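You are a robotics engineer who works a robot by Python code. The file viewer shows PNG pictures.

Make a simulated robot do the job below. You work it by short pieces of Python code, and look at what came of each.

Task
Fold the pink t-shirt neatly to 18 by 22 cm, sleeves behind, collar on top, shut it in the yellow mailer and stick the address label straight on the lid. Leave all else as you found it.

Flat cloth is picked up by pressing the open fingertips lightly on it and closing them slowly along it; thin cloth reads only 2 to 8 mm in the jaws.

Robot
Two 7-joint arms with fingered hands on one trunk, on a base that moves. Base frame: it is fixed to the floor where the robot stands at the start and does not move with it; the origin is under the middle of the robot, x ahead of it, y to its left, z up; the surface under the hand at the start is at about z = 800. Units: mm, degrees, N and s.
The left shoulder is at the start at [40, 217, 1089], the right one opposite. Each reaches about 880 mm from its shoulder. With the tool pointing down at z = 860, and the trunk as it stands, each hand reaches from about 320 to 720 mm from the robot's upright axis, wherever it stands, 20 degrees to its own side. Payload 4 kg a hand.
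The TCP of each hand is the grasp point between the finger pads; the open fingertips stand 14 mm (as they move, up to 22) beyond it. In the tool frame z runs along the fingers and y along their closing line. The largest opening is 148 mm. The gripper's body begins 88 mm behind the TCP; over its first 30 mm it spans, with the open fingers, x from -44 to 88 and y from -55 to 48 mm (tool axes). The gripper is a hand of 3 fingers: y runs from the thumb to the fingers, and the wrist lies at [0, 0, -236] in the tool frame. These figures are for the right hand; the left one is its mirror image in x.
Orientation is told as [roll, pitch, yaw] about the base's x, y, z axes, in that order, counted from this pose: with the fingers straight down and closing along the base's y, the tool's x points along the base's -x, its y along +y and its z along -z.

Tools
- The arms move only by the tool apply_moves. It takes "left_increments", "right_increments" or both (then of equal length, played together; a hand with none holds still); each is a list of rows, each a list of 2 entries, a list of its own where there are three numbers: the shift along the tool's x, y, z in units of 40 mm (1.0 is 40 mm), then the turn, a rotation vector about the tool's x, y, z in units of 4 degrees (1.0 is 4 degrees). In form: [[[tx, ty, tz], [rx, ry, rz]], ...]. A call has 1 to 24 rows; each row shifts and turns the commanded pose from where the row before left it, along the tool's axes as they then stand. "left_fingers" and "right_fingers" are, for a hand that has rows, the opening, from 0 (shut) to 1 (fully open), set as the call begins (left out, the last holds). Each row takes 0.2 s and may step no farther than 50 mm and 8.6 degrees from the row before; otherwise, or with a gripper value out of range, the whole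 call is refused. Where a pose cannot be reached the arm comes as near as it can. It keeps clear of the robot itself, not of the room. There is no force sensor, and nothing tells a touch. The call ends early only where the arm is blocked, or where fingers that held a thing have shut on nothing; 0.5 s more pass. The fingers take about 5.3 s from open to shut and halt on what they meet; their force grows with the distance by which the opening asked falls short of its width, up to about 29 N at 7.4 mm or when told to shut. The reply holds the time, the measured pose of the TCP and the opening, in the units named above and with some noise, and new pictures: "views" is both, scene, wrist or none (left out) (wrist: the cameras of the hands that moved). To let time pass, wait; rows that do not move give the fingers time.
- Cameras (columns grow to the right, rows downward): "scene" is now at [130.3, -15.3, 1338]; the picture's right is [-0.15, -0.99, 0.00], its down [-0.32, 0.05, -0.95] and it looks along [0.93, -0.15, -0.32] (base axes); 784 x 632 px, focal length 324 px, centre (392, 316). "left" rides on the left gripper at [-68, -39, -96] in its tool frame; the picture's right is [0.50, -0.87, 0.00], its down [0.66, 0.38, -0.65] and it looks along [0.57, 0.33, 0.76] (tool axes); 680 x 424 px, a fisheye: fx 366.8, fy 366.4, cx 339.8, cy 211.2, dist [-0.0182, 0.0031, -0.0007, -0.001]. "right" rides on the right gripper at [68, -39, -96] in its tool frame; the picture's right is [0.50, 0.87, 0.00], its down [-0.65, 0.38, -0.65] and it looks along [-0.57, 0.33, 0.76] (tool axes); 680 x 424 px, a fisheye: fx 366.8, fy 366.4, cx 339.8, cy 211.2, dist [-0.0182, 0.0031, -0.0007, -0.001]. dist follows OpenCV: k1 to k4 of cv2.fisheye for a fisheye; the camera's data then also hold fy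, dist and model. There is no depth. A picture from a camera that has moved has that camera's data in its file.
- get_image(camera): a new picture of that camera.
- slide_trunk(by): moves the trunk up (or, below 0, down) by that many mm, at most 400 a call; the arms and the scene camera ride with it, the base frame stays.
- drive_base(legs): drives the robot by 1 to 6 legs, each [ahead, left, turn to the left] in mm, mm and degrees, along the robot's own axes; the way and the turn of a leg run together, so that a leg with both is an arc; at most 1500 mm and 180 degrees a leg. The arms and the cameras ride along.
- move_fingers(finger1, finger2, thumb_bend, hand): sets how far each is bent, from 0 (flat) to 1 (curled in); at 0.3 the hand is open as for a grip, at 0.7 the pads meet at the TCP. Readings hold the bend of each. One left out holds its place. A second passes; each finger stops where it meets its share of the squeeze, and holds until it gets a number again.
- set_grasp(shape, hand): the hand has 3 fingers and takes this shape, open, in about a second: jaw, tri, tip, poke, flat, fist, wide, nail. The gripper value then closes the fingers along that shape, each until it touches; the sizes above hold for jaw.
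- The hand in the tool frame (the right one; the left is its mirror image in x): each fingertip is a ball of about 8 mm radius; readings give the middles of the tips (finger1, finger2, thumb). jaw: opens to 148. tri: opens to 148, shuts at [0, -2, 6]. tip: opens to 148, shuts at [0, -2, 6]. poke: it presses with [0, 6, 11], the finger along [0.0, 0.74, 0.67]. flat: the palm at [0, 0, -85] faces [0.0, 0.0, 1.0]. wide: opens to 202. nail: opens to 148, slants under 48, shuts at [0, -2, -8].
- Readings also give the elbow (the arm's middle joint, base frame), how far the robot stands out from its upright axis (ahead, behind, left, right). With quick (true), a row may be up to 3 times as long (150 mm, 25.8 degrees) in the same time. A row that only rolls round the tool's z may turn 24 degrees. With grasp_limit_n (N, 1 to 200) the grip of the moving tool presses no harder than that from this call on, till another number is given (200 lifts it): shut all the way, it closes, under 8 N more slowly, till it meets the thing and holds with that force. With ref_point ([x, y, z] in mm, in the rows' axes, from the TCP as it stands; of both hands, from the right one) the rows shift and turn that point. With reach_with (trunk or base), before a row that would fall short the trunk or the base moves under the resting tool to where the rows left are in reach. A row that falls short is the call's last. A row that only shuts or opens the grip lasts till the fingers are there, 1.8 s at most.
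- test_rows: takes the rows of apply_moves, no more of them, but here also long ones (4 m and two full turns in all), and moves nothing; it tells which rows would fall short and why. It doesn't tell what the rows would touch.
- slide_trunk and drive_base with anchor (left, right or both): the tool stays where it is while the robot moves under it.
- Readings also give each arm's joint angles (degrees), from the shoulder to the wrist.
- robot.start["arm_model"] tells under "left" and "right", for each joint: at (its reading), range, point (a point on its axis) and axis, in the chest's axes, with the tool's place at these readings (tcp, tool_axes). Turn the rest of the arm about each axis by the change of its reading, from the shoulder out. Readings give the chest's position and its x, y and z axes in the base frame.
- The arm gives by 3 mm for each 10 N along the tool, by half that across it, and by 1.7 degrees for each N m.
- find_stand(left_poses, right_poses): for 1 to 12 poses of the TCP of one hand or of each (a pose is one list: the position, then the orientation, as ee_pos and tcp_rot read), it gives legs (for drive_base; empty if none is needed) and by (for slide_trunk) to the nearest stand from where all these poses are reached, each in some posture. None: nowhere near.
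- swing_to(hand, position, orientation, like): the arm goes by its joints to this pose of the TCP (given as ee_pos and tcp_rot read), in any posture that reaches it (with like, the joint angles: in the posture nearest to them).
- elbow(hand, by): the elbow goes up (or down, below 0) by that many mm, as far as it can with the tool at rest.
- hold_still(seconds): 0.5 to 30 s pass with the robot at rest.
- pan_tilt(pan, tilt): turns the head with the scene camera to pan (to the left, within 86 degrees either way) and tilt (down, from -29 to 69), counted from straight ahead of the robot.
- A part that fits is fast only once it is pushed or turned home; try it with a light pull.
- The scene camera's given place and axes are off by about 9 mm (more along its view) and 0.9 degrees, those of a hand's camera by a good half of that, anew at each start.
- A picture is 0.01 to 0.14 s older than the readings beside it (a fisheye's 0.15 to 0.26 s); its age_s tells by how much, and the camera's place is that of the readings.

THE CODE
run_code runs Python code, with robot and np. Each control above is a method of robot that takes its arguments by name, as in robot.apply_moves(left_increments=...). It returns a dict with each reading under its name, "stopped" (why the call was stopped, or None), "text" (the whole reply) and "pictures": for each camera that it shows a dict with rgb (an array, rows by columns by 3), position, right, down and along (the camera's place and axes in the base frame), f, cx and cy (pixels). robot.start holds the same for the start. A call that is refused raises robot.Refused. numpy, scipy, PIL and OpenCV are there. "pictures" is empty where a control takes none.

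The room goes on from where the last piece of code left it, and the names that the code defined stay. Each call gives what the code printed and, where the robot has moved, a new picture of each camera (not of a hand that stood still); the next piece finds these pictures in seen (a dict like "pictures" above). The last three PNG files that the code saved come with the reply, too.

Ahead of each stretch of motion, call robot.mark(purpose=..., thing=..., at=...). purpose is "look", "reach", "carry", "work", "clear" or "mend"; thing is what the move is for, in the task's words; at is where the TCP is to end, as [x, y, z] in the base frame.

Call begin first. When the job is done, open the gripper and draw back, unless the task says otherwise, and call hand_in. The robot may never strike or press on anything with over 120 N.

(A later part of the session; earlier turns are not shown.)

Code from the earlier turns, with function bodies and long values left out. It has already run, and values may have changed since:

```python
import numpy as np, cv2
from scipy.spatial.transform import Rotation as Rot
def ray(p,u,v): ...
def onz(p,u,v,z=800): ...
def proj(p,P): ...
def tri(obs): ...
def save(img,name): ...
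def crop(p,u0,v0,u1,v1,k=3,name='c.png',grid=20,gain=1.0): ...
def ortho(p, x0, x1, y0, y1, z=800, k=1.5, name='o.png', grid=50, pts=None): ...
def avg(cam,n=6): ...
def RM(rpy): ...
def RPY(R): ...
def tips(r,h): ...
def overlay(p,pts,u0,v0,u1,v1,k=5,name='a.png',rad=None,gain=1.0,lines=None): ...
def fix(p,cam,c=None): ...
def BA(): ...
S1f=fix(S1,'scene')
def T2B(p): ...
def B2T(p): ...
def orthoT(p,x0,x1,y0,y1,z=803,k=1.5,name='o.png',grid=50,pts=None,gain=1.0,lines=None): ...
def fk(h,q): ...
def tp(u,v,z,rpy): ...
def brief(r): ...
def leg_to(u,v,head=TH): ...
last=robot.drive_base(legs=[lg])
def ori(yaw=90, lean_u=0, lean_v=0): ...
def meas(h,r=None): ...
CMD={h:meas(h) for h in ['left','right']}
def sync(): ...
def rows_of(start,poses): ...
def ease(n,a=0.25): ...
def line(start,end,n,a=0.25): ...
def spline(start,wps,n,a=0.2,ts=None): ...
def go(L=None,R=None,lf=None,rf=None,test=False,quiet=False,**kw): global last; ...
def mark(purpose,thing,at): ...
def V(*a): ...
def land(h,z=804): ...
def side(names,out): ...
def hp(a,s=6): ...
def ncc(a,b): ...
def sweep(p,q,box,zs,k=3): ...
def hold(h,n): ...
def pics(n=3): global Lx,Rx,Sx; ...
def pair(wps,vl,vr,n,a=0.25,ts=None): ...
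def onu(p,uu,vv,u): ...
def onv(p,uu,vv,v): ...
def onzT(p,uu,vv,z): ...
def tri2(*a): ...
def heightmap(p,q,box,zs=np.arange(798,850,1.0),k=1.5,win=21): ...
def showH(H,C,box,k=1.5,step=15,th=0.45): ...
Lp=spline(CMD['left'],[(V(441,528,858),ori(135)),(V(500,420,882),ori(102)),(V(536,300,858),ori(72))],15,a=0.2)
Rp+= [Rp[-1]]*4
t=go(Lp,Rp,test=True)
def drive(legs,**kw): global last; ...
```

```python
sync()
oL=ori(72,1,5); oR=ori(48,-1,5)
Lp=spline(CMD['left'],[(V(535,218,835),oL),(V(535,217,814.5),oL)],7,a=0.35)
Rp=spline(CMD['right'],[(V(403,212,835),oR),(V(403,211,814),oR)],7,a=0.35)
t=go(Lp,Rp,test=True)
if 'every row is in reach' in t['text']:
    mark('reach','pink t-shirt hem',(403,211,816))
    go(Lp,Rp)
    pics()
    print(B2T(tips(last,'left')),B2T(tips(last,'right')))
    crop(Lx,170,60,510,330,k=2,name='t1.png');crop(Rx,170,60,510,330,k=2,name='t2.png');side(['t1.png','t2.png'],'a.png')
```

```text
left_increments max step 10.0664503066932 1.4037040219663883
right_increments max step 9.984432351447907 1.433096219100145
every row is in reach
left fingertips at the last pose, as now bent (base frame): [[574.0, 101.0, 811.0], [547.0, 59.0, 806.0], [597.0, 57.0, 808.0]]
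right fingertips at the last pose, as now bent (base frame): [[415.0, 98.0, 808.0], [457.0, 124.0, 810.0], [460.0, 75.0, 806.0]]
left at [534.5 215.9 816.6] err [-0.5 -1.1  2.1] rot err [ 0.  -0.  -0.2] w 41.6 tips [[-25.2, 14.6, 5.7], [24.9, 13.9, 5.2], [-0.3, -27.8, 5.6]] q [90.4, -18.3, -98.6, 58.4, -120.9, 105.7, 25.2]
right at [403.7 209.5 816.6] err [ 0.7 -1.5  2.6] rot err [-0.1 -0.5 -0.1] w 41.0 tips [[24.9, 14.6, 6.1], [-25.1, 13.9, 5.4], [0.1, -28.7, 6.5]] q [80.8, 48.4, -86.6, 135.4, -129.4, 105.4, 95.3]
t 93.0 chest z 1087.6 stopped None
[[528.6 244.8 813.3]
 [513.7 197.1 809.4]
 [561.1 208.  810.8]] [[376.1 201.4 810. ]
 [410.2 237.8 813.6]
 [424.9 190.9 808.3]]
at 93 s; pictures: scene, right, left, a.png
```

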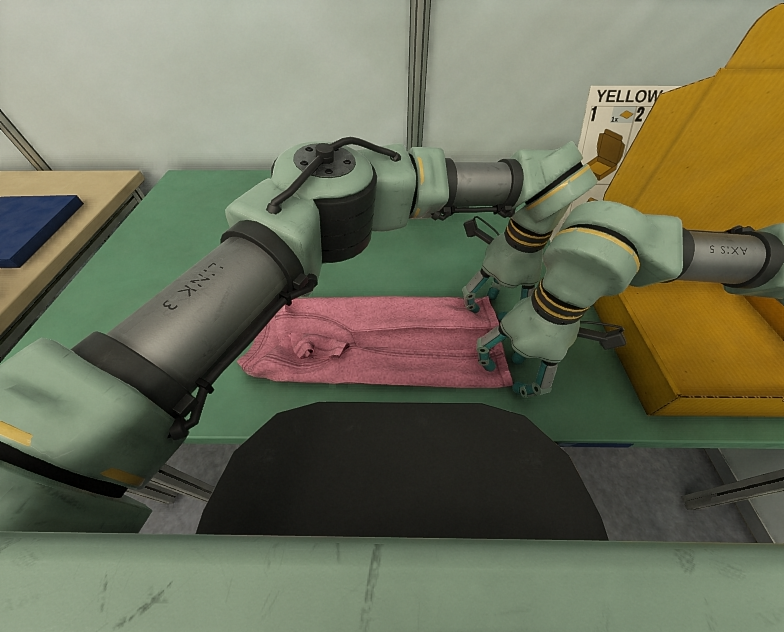

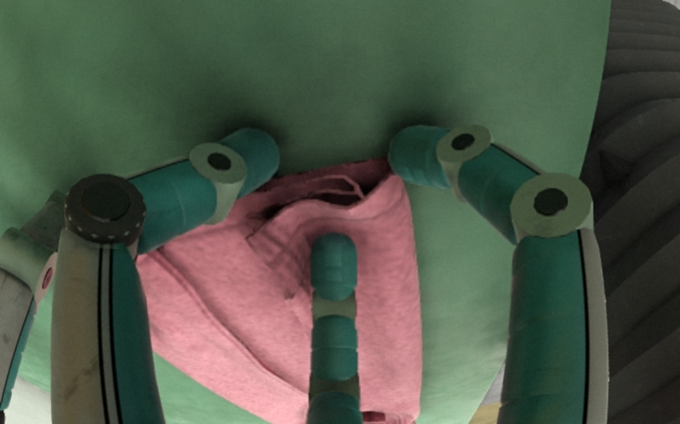

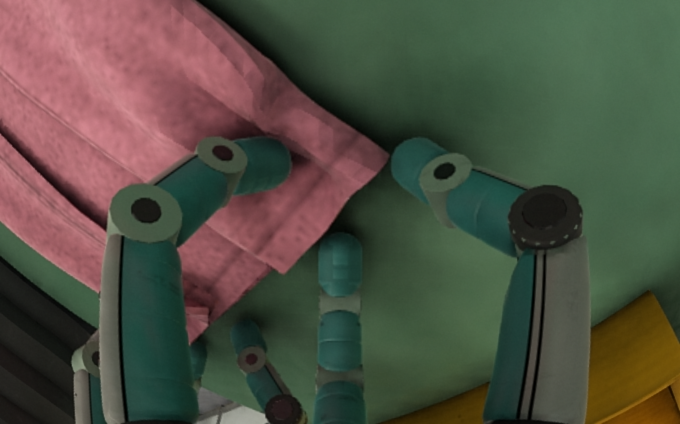

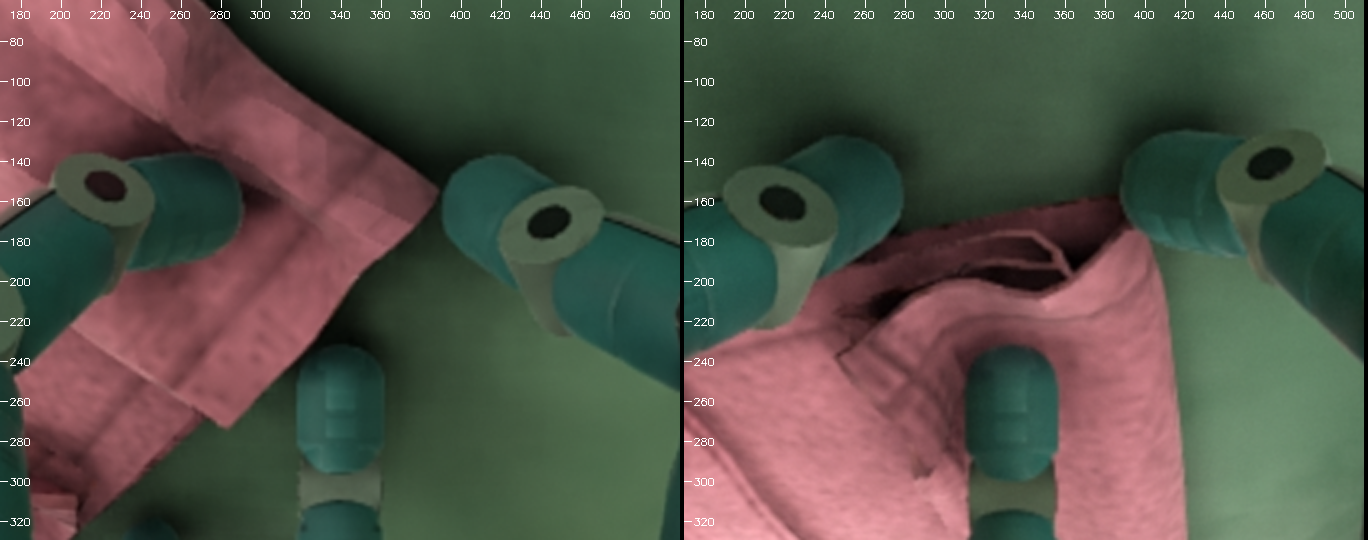

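```python
Lp=line(CMD['left'],(V(530.5,237.5,813),oL),8,a=0); Rp=line(CMD['right'],(V(407.5,231.5,813),oR),8,a=0)
mark('work','pink t-shirt hem',(407.5,231.5,817))
go(Lp+[Lp[-1]]*1,Rp+[Rp[-1]]*1,lf=0,rf=0)
pics(1)
crop(Lx,170,60,510,330,k=2,name='t1.png');crop(Rx,170,60,510,330,k=2,name='t2.png');side(['t1.png','t2.png'],'a.png')
oL1=ori(72,0,0); oR1=ori(48,0,0)
Lp=spline(CMD['left'],[(V(530.5,247,835),oL),(V(530.5,295,880),oL1)],7,a=0.3)
Rp=spline(CMD['right'],[(V(407.5,241,835),oR),(V(407.5,289,880),oR1)],7,a=0.3)
mark('work','pink t-shirt hem',(407.5,289,880))
go(Lp,Rp)
pics()
crop(Sx,220,230,600,410,k=3,name='b.png')
```

```text
left at [530.4 235.8 816. ] err [-0.1 -1.7  3. ] rot err [ 0.1 -0.1 -0.2] w 0.8 tips [[-9.3, 6.7, 4.6], [8.0, 4.9, 5.4], [-0.7, -6.4, 6.3]] q [90.6, -14.3, -98.4, 65.3, -121.4, 105.4, 28.3]
right at [407.8 230.3 816.3] err [ 0.3 -1.2  3.3] rot err [ 0.1 -0.2 -0.1] w 0.6 tips [[8.2, 3.2, 7.0], [-6.5, 5.4, 5.2], [0.1, -9.3, 5.6]] q [80.6, 44.5, -86.3, 133.9, -129.6, 106.0, 97.2]
t 95.5 chest z 1087.5 stopped None
left at [531.  294.6 880.1] err [ 0.5 -0.4  0.1] rot err [ 0.3  0.1 -0.2] w 0.4 tips [[-9.3, 6.7, 4.6], [5.8, 1.9, 4.0], [-0.1, -6.1, 5.2]] q [96.1, -0.9, -93.0, 81.4, -117.7, 106.9, 30.1]
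right at [407.5 288.1 880.3] err [ 0.  -0.9  0.3] rot err [0.3 0.2 0. ] w 0.6 tips [[8.2, 3.2, 7.0], [-6.5, 5.4, 5.2], [0.1, -9.3, 5.6]] q [90.0, 30.2, -83.4, 130.9, -124.6, 116.4, 103.8]
t 98.5 chest z 1087.4 stopped None
at 99 s; pictures: scene, right, left, a.png, b.png
```

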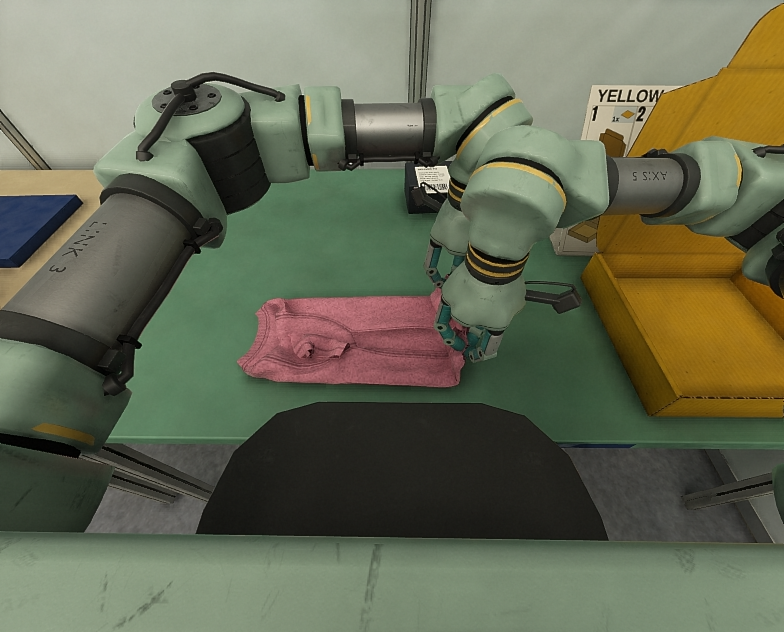

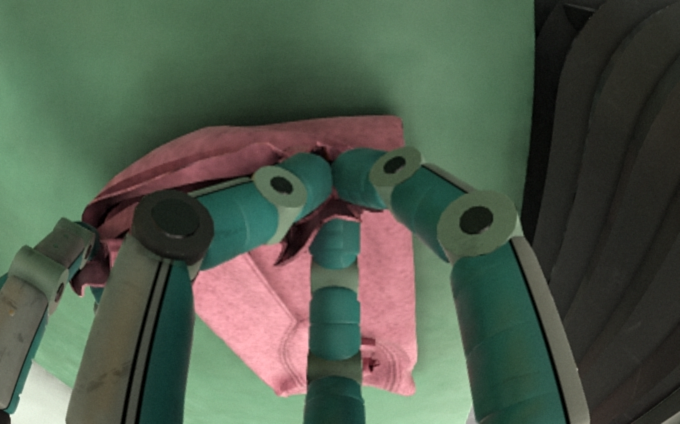

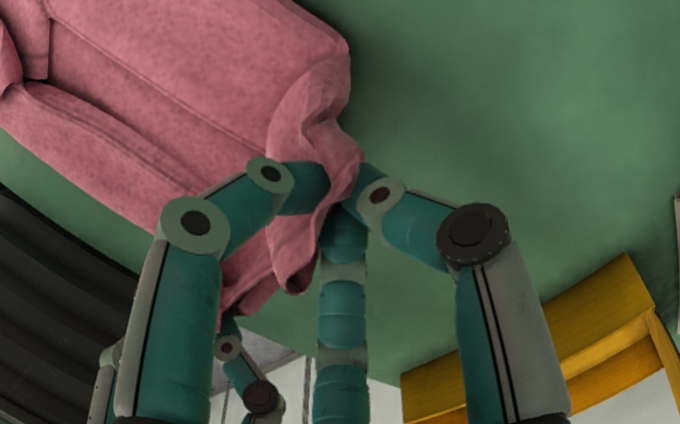

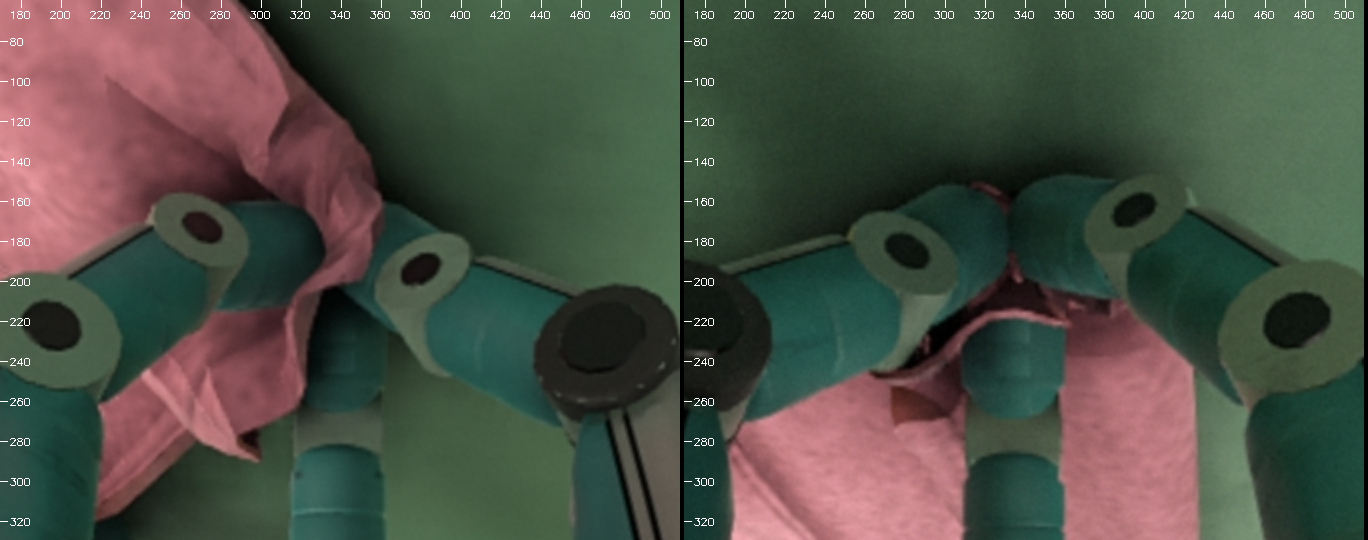

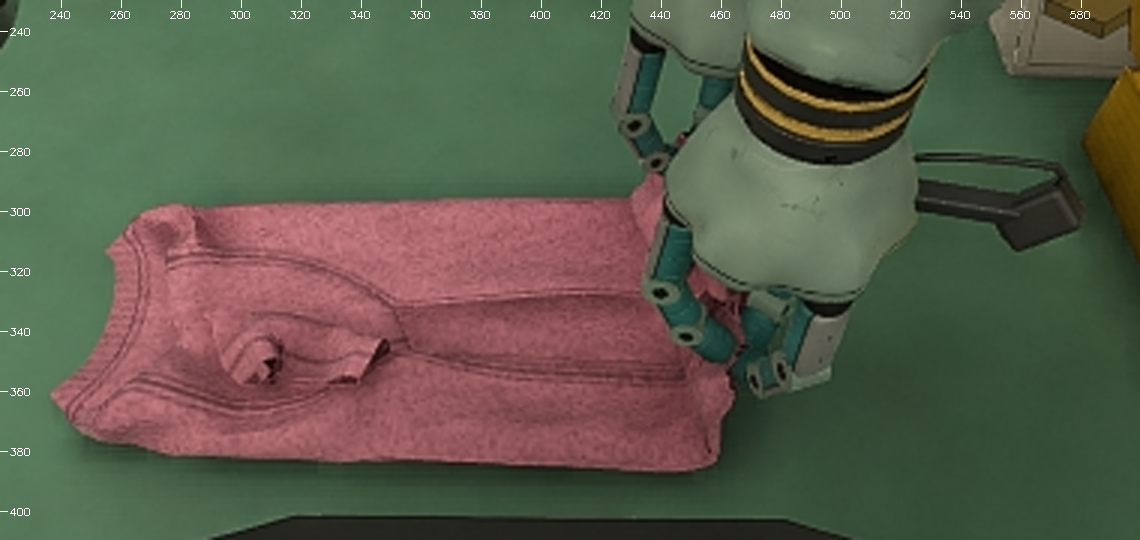

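```python
Lp=line(CMD['left'],(V(531,350,935),oL1),6,a=0.3); Rp=line(CMD['right'],(V(407,344,935),oR1),6,a=0.3)
mark('work','pink t-shirt hem',(407,484,935))
go(Lp,Rp)
drive([leg_to(55.5,529,-15.3)]); sync()
pics()
orthoT(Sx,320,620,330,700,z=808,k=3,name='a.png',grid=20)
```

```text
left at [531.1 350.8 934.6] err [ 0.1  0.8 -0.4] rot err [ 0.2  0.2 -0.2] w 0.4 tips [[-9.3, 6.7, 4.6], [5.8, 1.9, 4.0], [-0.1, -6.1, 5.2]] q [101.1, 7.7, -89.9, 88.8, -115.9, 112.2, 26.6]
right at [407.1 343.8 935.2] err [ 0.1 -0.2  0.2] rot err [0.3 0.2 0. ] w 0.6 tips [[8.2, 3.2, 7.0], [-6.5, 5.4, 5.2], [0.1, -9.3, 5.6]] q [95.9, 20.1, -78.9, 124.0, -119.4, 120.5, 105.9]
t 100.3 chest z 1087.5 stopped None
left [530.7 489.4 934.6] [0.1, -0.1, 56.8] w 0.4 q [101.2, 7.7, -90.0, 88.8, -115.8, 112.1, 26.7] elb [ 455.9  759.9 1159. ]
right [406.7 482.5 935.3] [0.3, -0.1, 33.0] w 0.6 q [95.9, 20.1, -78.9, 124.0, -119.4, 120.5, 105.9] elb [ 445.   209.3 1130. ]
robot [ 49.  527.4] -15.5 chest z 1087.4 t 102.6 stopped None
left cmd-meas [-6.5 -2.1  0.4]
right cmd-meas [-6.4 -0.7 -0.3]
at 103 s; pictures: scene, right, left, a.png
```

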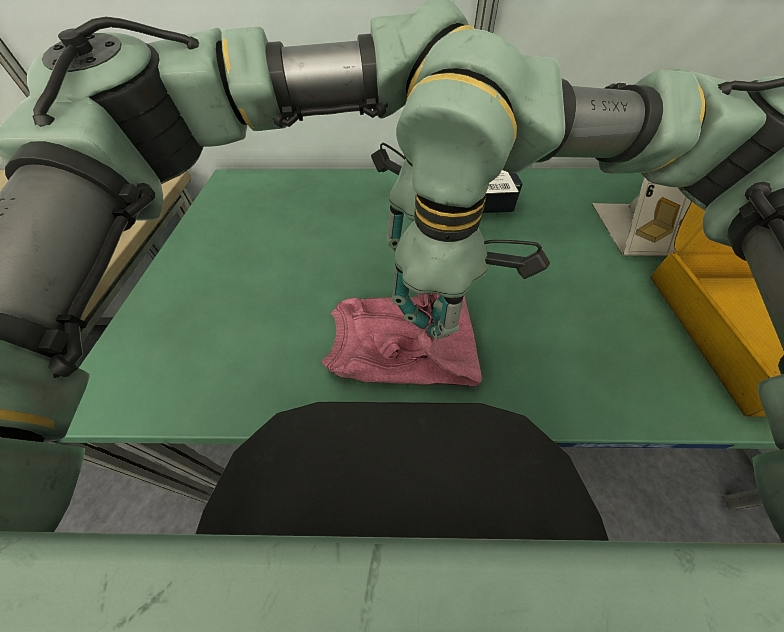

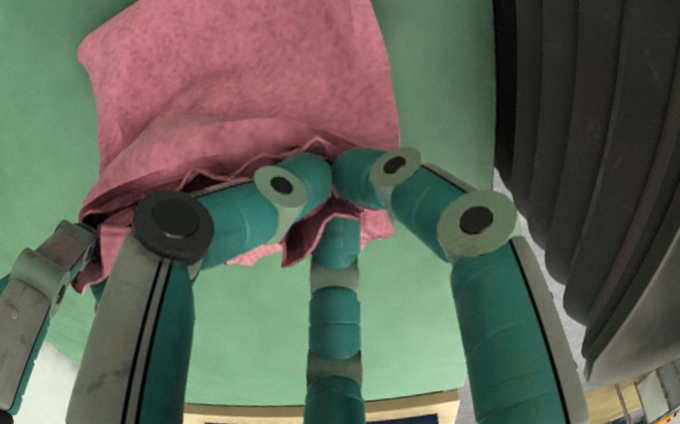

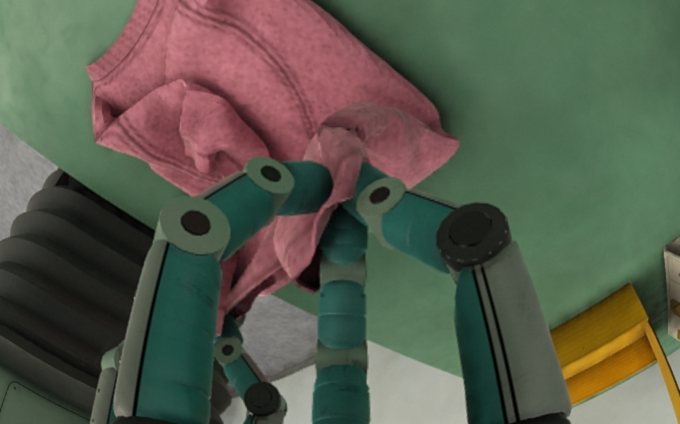

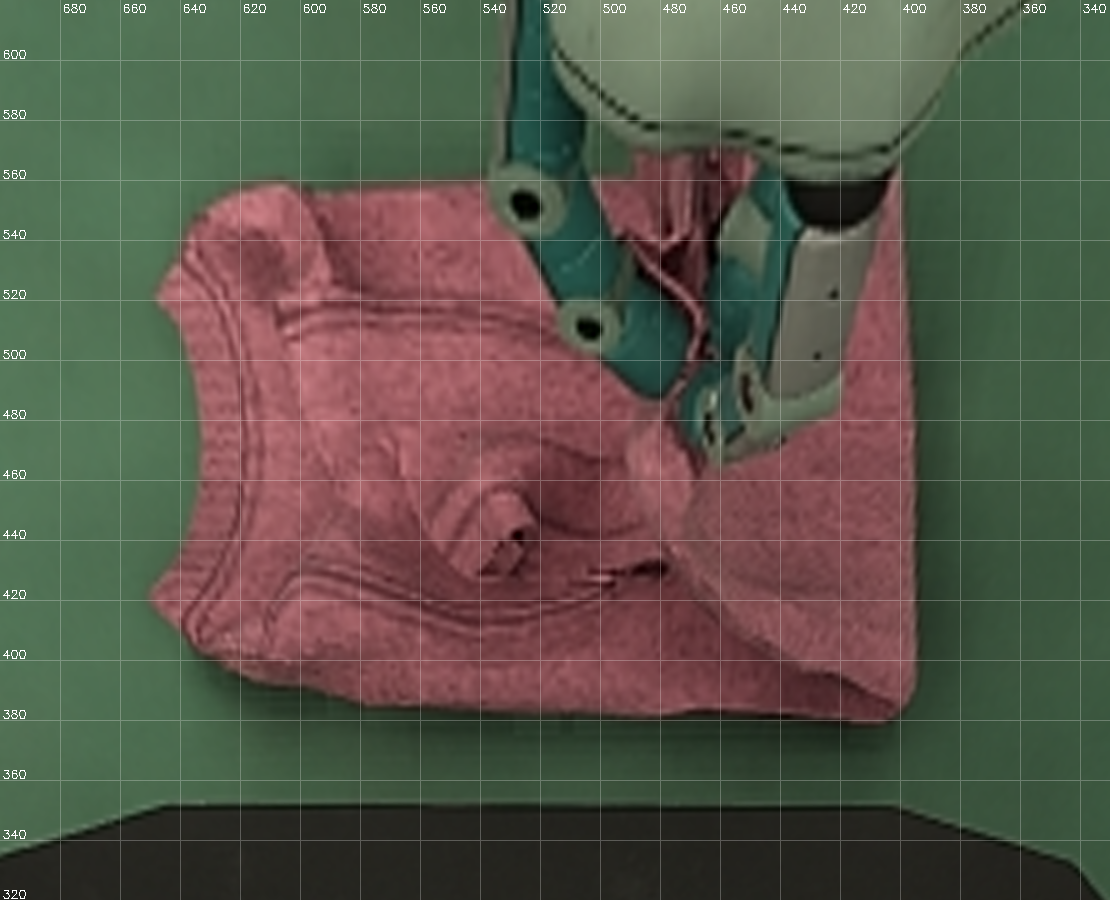

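```python
Lp=spline(CMD['left'],[(V(532,555,903),ori(72,0,-8)),(V(533,602,858),ori(72,0,-18))],9,a=0.25)
Rp=spline(CMD['right'],[(V(406,550,903),ori(48,0,-8)),(V(405,598,858),ori(48,0,-18))],9,a=0.25)
t=go(Lp,Rp,test=True)
if 'every row is in reach' in t['text']:
    mark('work','pink t-shirt hem',(405,598,858))
    go(Lp,Rp)
    pics()
    orthoT(Sx,320,620,330,700,z=812,k=3,name='a.png',grid=20)
    orthoT(Rx,350,600,400,680,z=812,k=2.4,name='t2.png',grid=20); orthoT(Lx,350,600,400,680,z=812,k=2.4,name='t1.png',grid=20); side(['t1.png','t2.png'],'b.png')
```

```text
left_increments max step 19.771631296959015 2.740841354085399
right_increments max step 20.151877921481386 2.765497135652231
every row is in reach
left fingertips at the last pose, as now bent (base frame): [[670.0, 452.0, 850.0], [665.0, 438.0, 856.0], [675.0, 438.0, 853.0]]
right fingertips at the last pose, as now bent (base frame): [[537.0, 469.0, 852.0], [549.0, 478.0, 850.0], [550.0, 463.0, 854.0]]
left at [532.7 601.4 858.3] err [-0.3 -0.6  0.3] rot err [-0.1 -0.   0.2] w 0.4 tips [[-9.3, 6.7, 4.6], [5.8, 1.9, 4.0], [-0.1, -6.1, 5.2]] q [84.3, 35.1, -82.4, 107.0, -115.9, 93.5, 25.5]
right at [405.5 597.5 857.4] err [ 0.5 -0.5 -0.6] rot err [-0.1 -0.1 -0.1] w 0.6 tips [[8.2, 3.2, 7.0], [-6.5, 5.4, 5.2], [0.1, -9.3, 5.6]] q [95.6, -9.4, -96.3, 97.8, -123.8, 123.7, 105.5]
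t 105.8 chest z 1087.4 stopped None
at 106 s; pictures: scene, right, left, a.png, b.png
```

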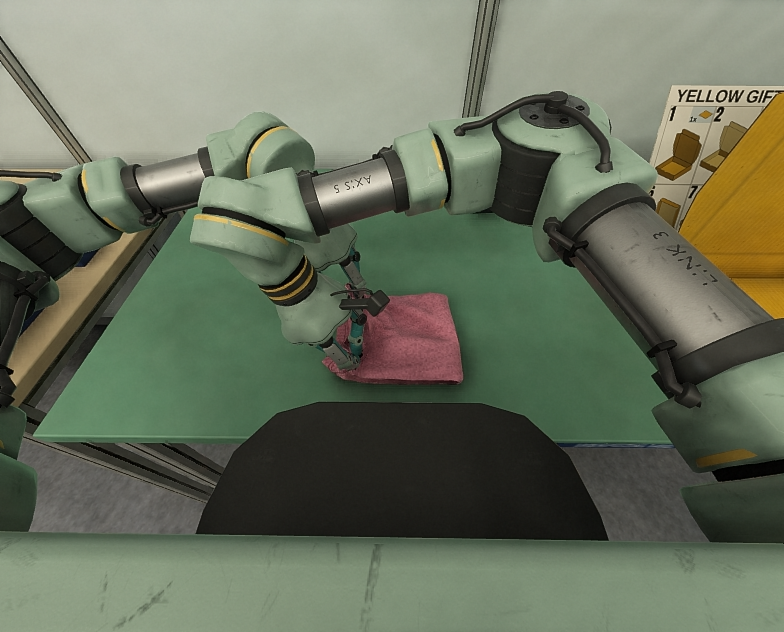

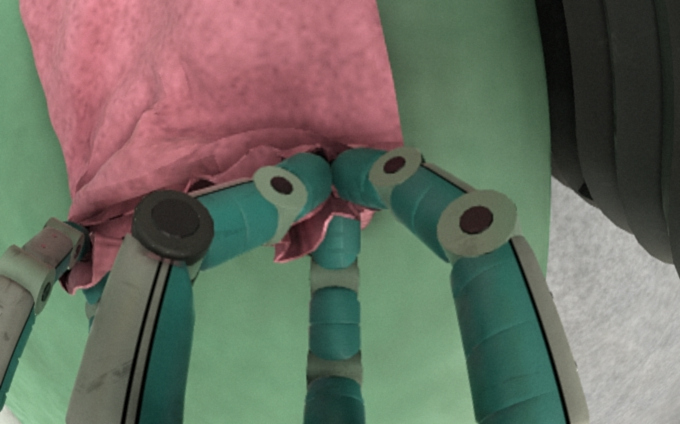

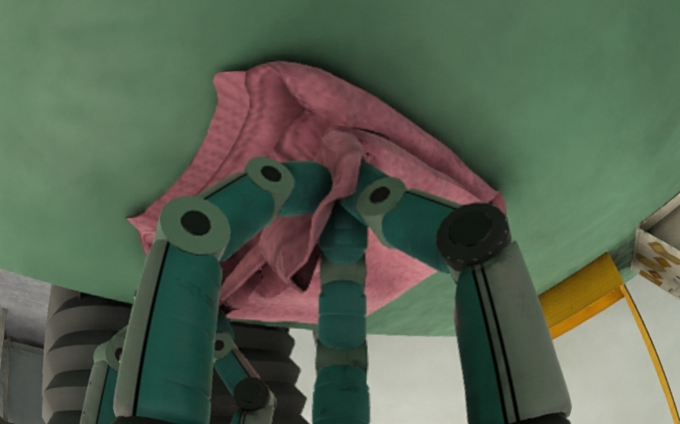

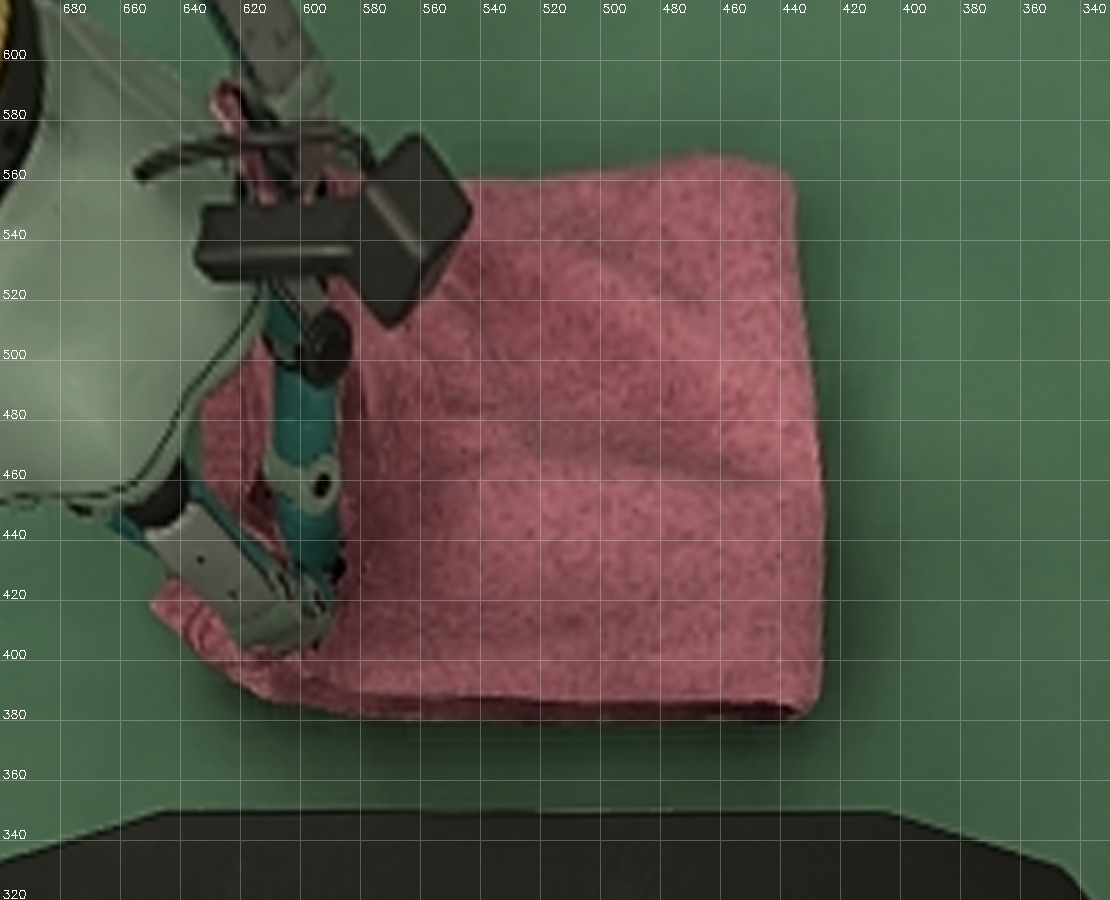

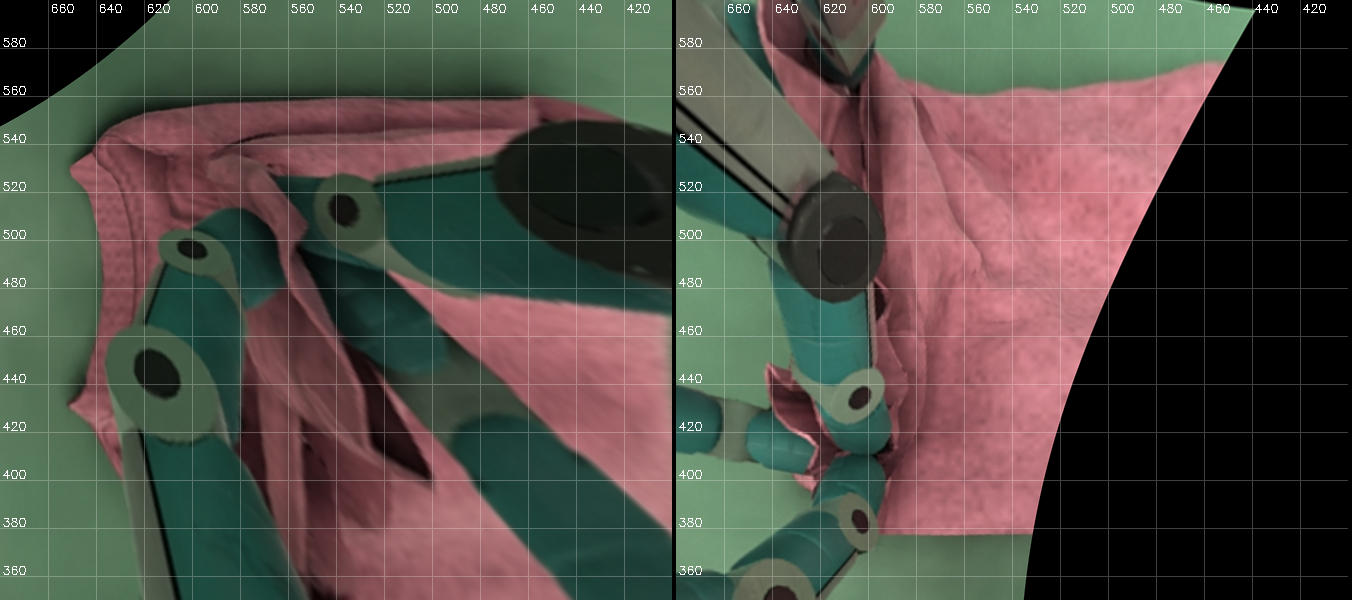

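```python
eL=(V(533,609,840),ori(72,0,-24)); eR=(V(405,608,838),ori(48,0,-24))
Lp=line(CMD['left'],eL,4,a=0.4); Rp=line(CMD['right'],eR,4,a=0.4)
t=go(Lp,Rp,test=True)
if 'every row is in reach' in t['text']:
    mark('work','pink t-shirt hem',eR[0])
    go(Lp,Rp)
    Lp=hold('left',4)+spline(CMD['left'],[(V(535,620,880),ori(72,0,-20)),(V(538,560,915),ori(72,0,-6)),(V(538,450,905),ori(72,0,0))],12,a=0.25)
    Rp=hold('right',4)+spline(CMD['right'],[(V(403,618,880),ori(48,0,-20)),(V(402,558,915),ori(48,0,-6)),(V(402,445,905),ori(48,0,0))],12,a=0.25)
    t=go(Lp,Rp,test=True)
    if 'every row is in reach' in t['text']:
        mark('clear','pink t-shirt',(402,445,905))
        go(Lp,Rp,lf=0.3,rf=0.3)
        pics(6)
        orthoT(Sx,320,620,330,700,z=815,k=3,name='a.png',grid=20)
        orthoT(Rx,350,600,400,680,z=815,k=2.4,name='t2.png',grid=20); orthoT(Lx,350,600,400,680,z=815,k=2.4,name='t1.png',grid=20); side(['t1.png','t2.png'],'b.png')
```

```text
left_increments max step 6.6028061250695185 2.0512820512820533
right_increments max step 7.644676846153127 2.0512820512820515
every row is in reach
left fingertips at the last pose, as now bent (base frame): [[671.0, 458.0, 831.0], [667.0, 445.0, 838.0], [676.0, 444.0, 835.0]]
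right fingertips at the last pose, as now bent (base frame): [[540.0, 478.0, 833.0], [551.0, 487.0, 830.0], [553.0, 473.0, 835.0]]
left at [532.9 608.6 840. ] err [-0.1 -0.4  0. ] rot err [0.1 0.2 0.2] w 0.4 tips [[-9.2, 6.4, 4.1], [5.8, 1.9, 4.0], [-0.1, -6.1, 5.2]] q [78.9, 38.8, -79.7, 107.3, -113.9, 87.6, 23.3]
right at [404.9 607.5 837.9] err [-0.1 -0.5 -0.1] rot err [-0.   0.1 -0.2] w 0.8 tips [[8.2, 3.2, 7.0], [-6.5, 5.4, 5.2], [0.1, -9.3, 5.6]] q [95.3, -15.1, -101.3, 90.5, -123.1, 125.3, 102.4]
t 107.3 chest z 1087.4 stopped None
left_increments max step 27.02659951646954 3.7216995246733537
right_increments max step 27.59755984541377 3.782202922983372
every row is in reach
left fingertips at the last pose, as now bent (base frame): [[635.0, 306.0, 901.0], [630.0, 291.0, 901.0], [640.0, 292.0, 899.0]]
right fingertips at the last pose, as now bent (base frame): [[495.0, 324.0, 898.0], [507.0, 333.0, 900.0], [508.0, 318.0, 899.0]]
left at [537.4 449.1 905.5] err [-0.6 -0.9  0.5] rot err [-0.  -0.1  0.1] w 46.5 tips [[-26.9, 14.7, 5.7], [26.4, 15.2, 5.8], [0.5, -29.7, 6.4]] q [98.6, 1.5, -91.7, 82.3, -116.7, 108.9, 28.1]
right at [402.4 444.8 905.2] err [ 0.4 -0.2  0.2] rot err [ 0.  -0.1 -0.1] w 45.2 tips [[26.2, 15.0, 5.9], [-26.7, 15.1, 6.7], [0.5, -30.0, 6.4]] q [93.1, 26.6, -81.4, 129.9, -121.7, 118.2, 105.9]
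t 112.7 chest z 1087.0 stopped None
at 113 s; pictures: scene, right, left, a.png, b.png
```

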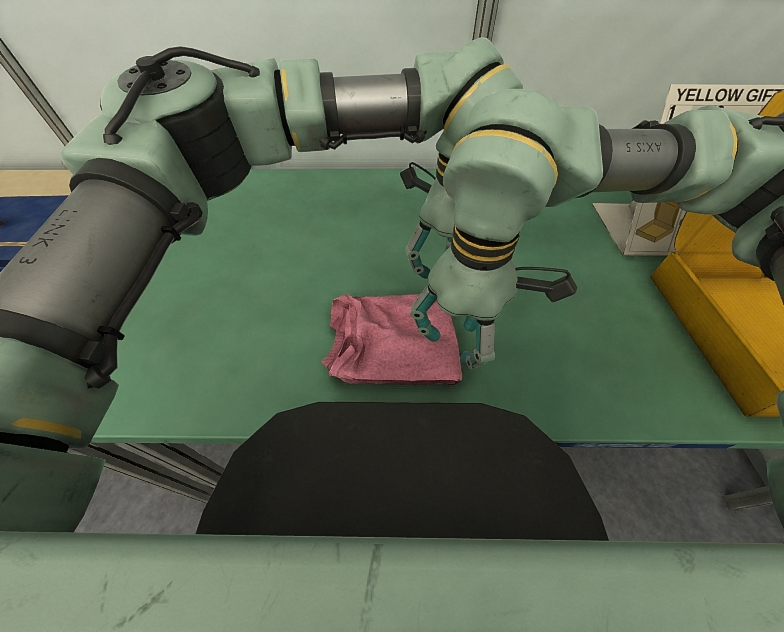

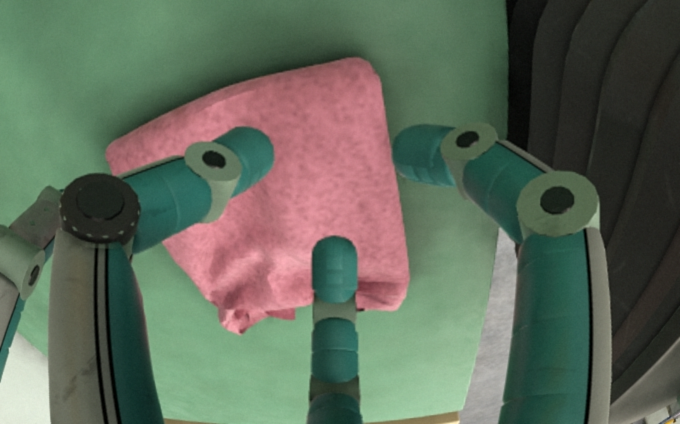

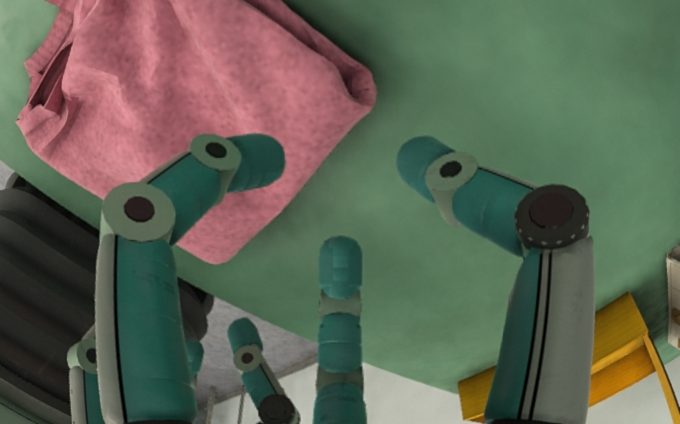

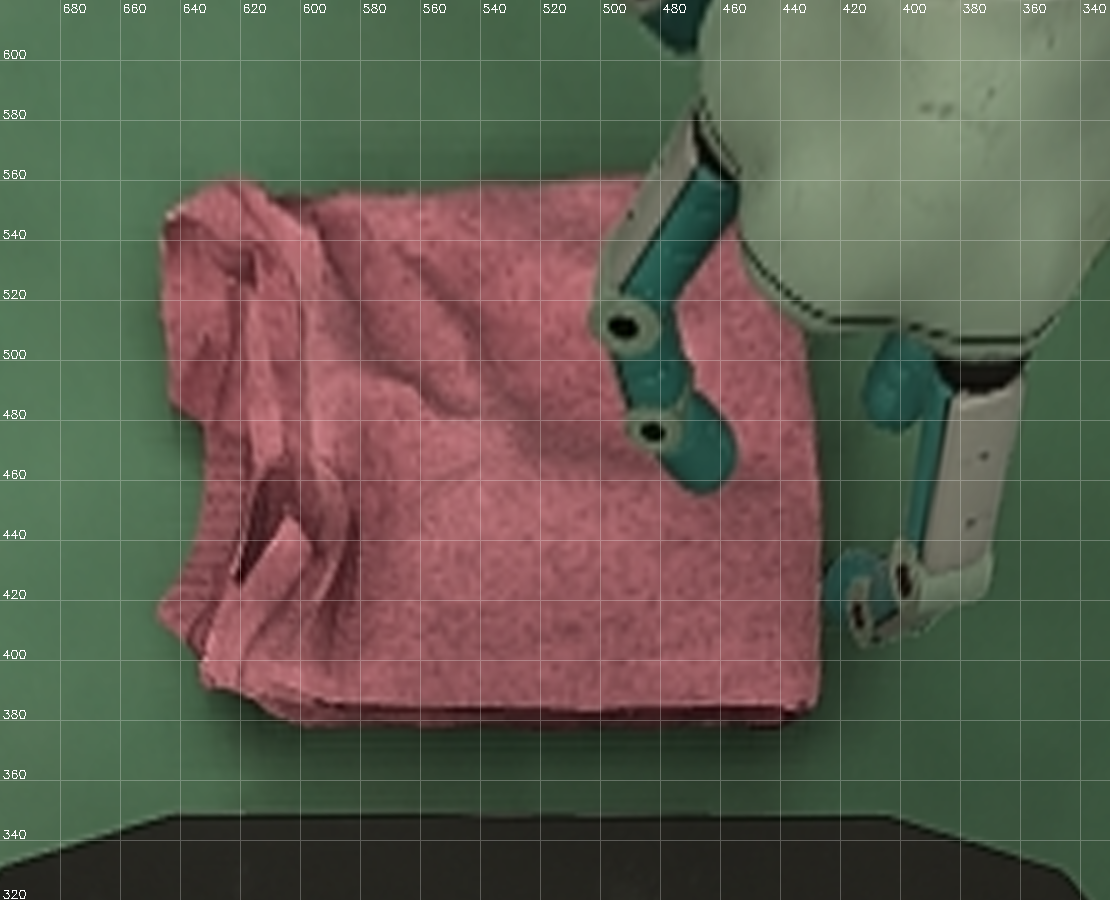

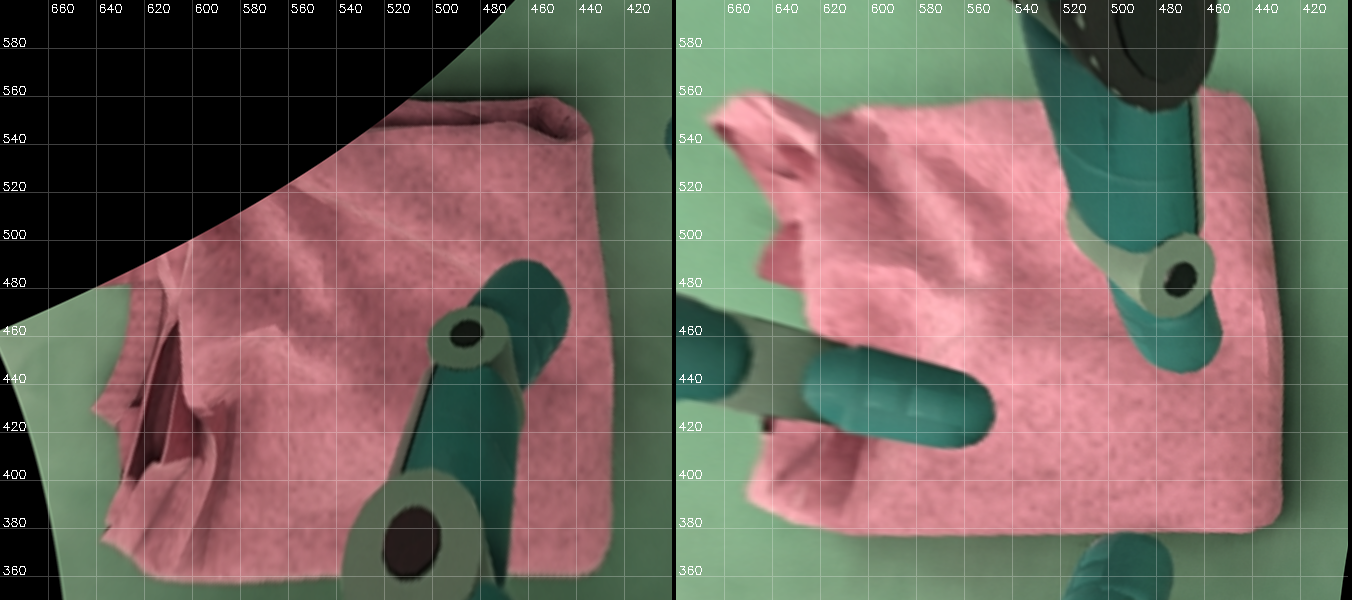

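```python
box=(370,570,420,660)
H,C=heightmap(Sx,Rx,box,zs=np.arange(800,865,1.0)); showH(H,C,box,th=0.4)
H,C=heightmap(Sx,Lx,box,zs=np.arange(800,865,1.0)); showH(H,C,box,th=0.4)
# mailer from the first stand
for n,uv,z in [('floor back left',(471,266),803),('floor back right',(617.5,291),803),('front bottom L',(442.2,383.8),801),('front bottom R',(650.5,436),801)]:
    print(n,onzT(S1f,*uv,z))
print('front top L',onu(S1f,448.5,363.3,335),'front top R',onu(S1f,683.5,420.5,335))
print('hinge R',onu(S1f,638,267,617),'hinge L',onu(S1f,475,240.5,617))
print('inner top L',onzT(S1f,453.5,364.5,865),'inner top R',onzT(S1f,677,418.5,865))
crop(Sx,310,280,480,400,k=6,name='a.png')
```

```text
653 638 623 608 593 578 563 548 533 518 503 488 473 458 443 428
 563:   .   .   .  62   9  13  20  22  10   .   .   .   .   .   .   .
 548:  47  34  36  37   .  30  31  29  31   .   .   .  48   .   .   .
 533:   .  32  35  37  37  31  43  31  31  33   .   .   .  31   .   .
 518:  13   .  27   .  38  64  27  21   .  32   .   .   .   .   .   .
 503:   1   .   .   .   .  25  23  27  20   .  31   .   .   .   .  16
 488:   .  10   .   .  40   .  31  27  21  18  33   0   .   .   .  16
 473:   .  10   .  23  39  39  32  31  27  21   .   .   .  16   .  16
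 458:   .  44   .   .  39   .  27  33  36   .  32  30  52   .   .  16
 443:   .  28   2   .   .   .   .   .   .  40  38  37  33   .   .  16
 428:  30   .   .   .   .  33   .   .   .   .  38  38  36  34  32  17
 413:   .   .   .  33   .  59   .   .   .  34  34  35  35  35  33  17
 398:   .  29   .  34  30  30  34  33  32  32  33  34  35  35  33  17
 383:   .   .  26   .  32  30  29  28  28  27  25  26  26  27  27  18
      653 638 623 608 593 578 563 548 533 518 503 488 473 458 443 428
 563:   .   .   .   .   .   .   .   .   .  18  17  19   .   .   .   .
 548:   .   .   .   .   .   .   .  36   .  26  26   .   .   .   .   .
 533:   .   .   .   .   .  53  45  38   .   .  29   .   .   .   .   .
 518:   .   .   .   .   .  54   .   .  17  60   .  25   7   .   .   .
 503:   .   .   .   .   .   .   .  27  19  19   .  58   .  57   .  12
 488:   .  64   .   .   .   .   .  26   .  18  18   .   .   .   .  28
 473:   .  60   .   .  36   .   .   .   .   .   .   .   .   .  45  38
 458:   .  56   .   .  36   .   .  33  35   .   .   .  63   .  40  32
 443:   .  19  63   .   .   .   .   .  39   .   .   .   .  27  30  26
 428:   .   .  61  36  25  25   .   .  38  38   6   .   .   .  32  22
 413:   5   .   .   .   .  40   .   6   .  51   .   .   .  35   .  20
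 398:  36   .   .  35  36   .  34  33   .   .   .   .   .  35   .  22
 383:   .   .  52   .  31  31  30  29   .   .  12   .   .  29  29  23
floor back left [614.3  11.7 803. ]
floor back right [ 618.9 -268.1  803. ]
front bottom L [336.7  20.5 801. ]
front bottom R [ 336.4 -275.7  801. ]
front top L [335.   19.  868.4] front top R [ 335.  -276.8  865.1]
hinge R [ 617.  -269.1  867.5] hinge L [617.   15.8 865.8]
inner top L [337.   11.8 865. ] inner top R [ 335.7 -269.8  865. ]
at 113 s; pictures: a.png
```

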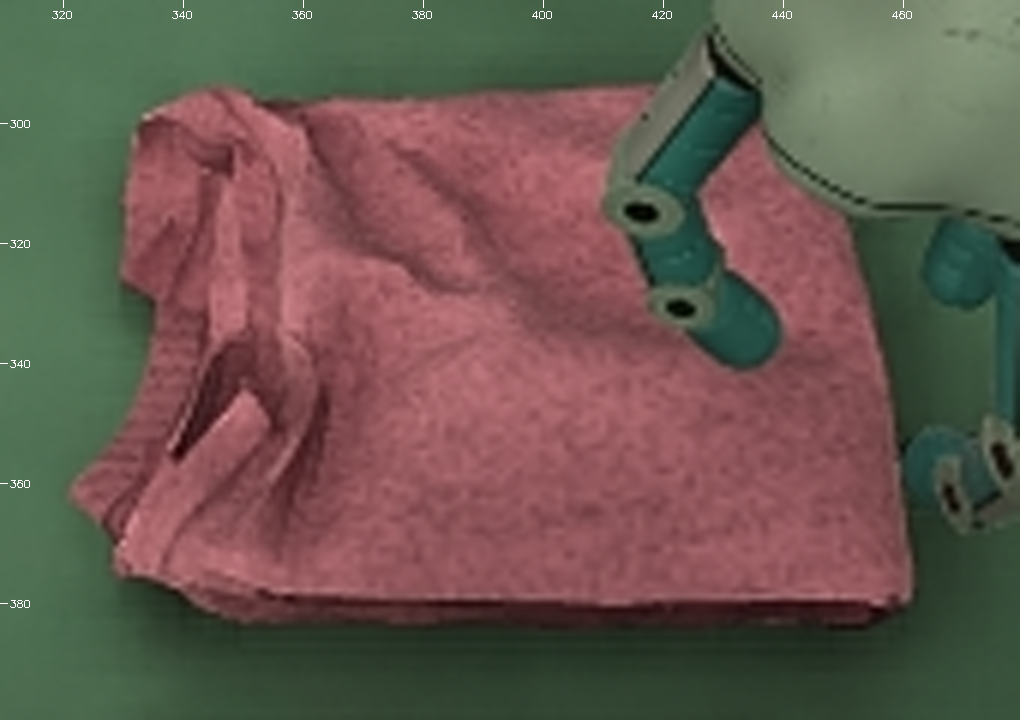

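```python
oL=ori(70,1.5,10); oR=ori(50,-1.5,10)
Lp=spline(CMD['left'],[(V(535,434,860),oL),(V(535,434,817),oL)],9,a=0.35)
Rp=spline(CMD['right'],[(V(404,428,860),oR),(V(404,428,817),oR)],9,a=0.35)
t=go(Lp,Rp,test=True)
if 'every row is in reach' in t['text']:
    mark('reach','folded pink t-shirt',(404,428,818))
    go(Lp,Rp)
    pics()
    print(B2T(tips(last,'left')),B2T(tips(last,'right')))
    crop(Lx,170,60,510,330,k=2,name='t1.png');crop(Rx,170,60,510,330,k=2,name='t2.png');side(['t1.png','t2.png'],'a.png')
```

```text
left_increments max step 16.712837109084603 2.358025265148062
right_increments max step 16.742130877404634 2.354953786030708
every row is in reach
left fingertips at the last pose, as now bent (base frame): [[632.0, 312.0, 816.0], [602.0, 269.0, 807.0], [653.0, 264.0, 810.0]]
right fingertips at the last pose, as now bent (base frame): [[471.0, 307.0, 810.0], [514.0, 336.0, 816.0], [518.0, 285.0, 807.0]]
left at [534.  432.8 818.6] err [-1.  -1.2  1.6] rot err [-0.1  0.1  0.1] w 46.5 tips [[-26.9, 15.5, 4.8], [26.2, 14.5, 4.8], [0.5, -29.7, 6.4]] q [92.5, -8.0, -100.7, 73.8, -122.6, 109.0, 26.7]
right at [404.8 428.  818.7] err [ 0.8 -0.   1.7] rot err [ 0.2 -0.3 -0.3] w 45.8 tips [[26.2, 15.0, 5.9], [-26.7, 15.1, 6.7], [0.5, -30.0, 6.4]] q [77.8, 37.3, -83.0, 132.7, -129.9, 104.1, 101.7]
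t 115.2 chest z 1087.8 stopped None
[[528.6 463.8 819. ]
 [511.6 414.3 809.9]
 [561.9 423.5 811.1]] [[376.3 418.8 811.6]
 [410.5 458.8 817.3]
 [427.2 409.7 808.5]]
at 115 s; pictures: scene, right, left, a.png
```

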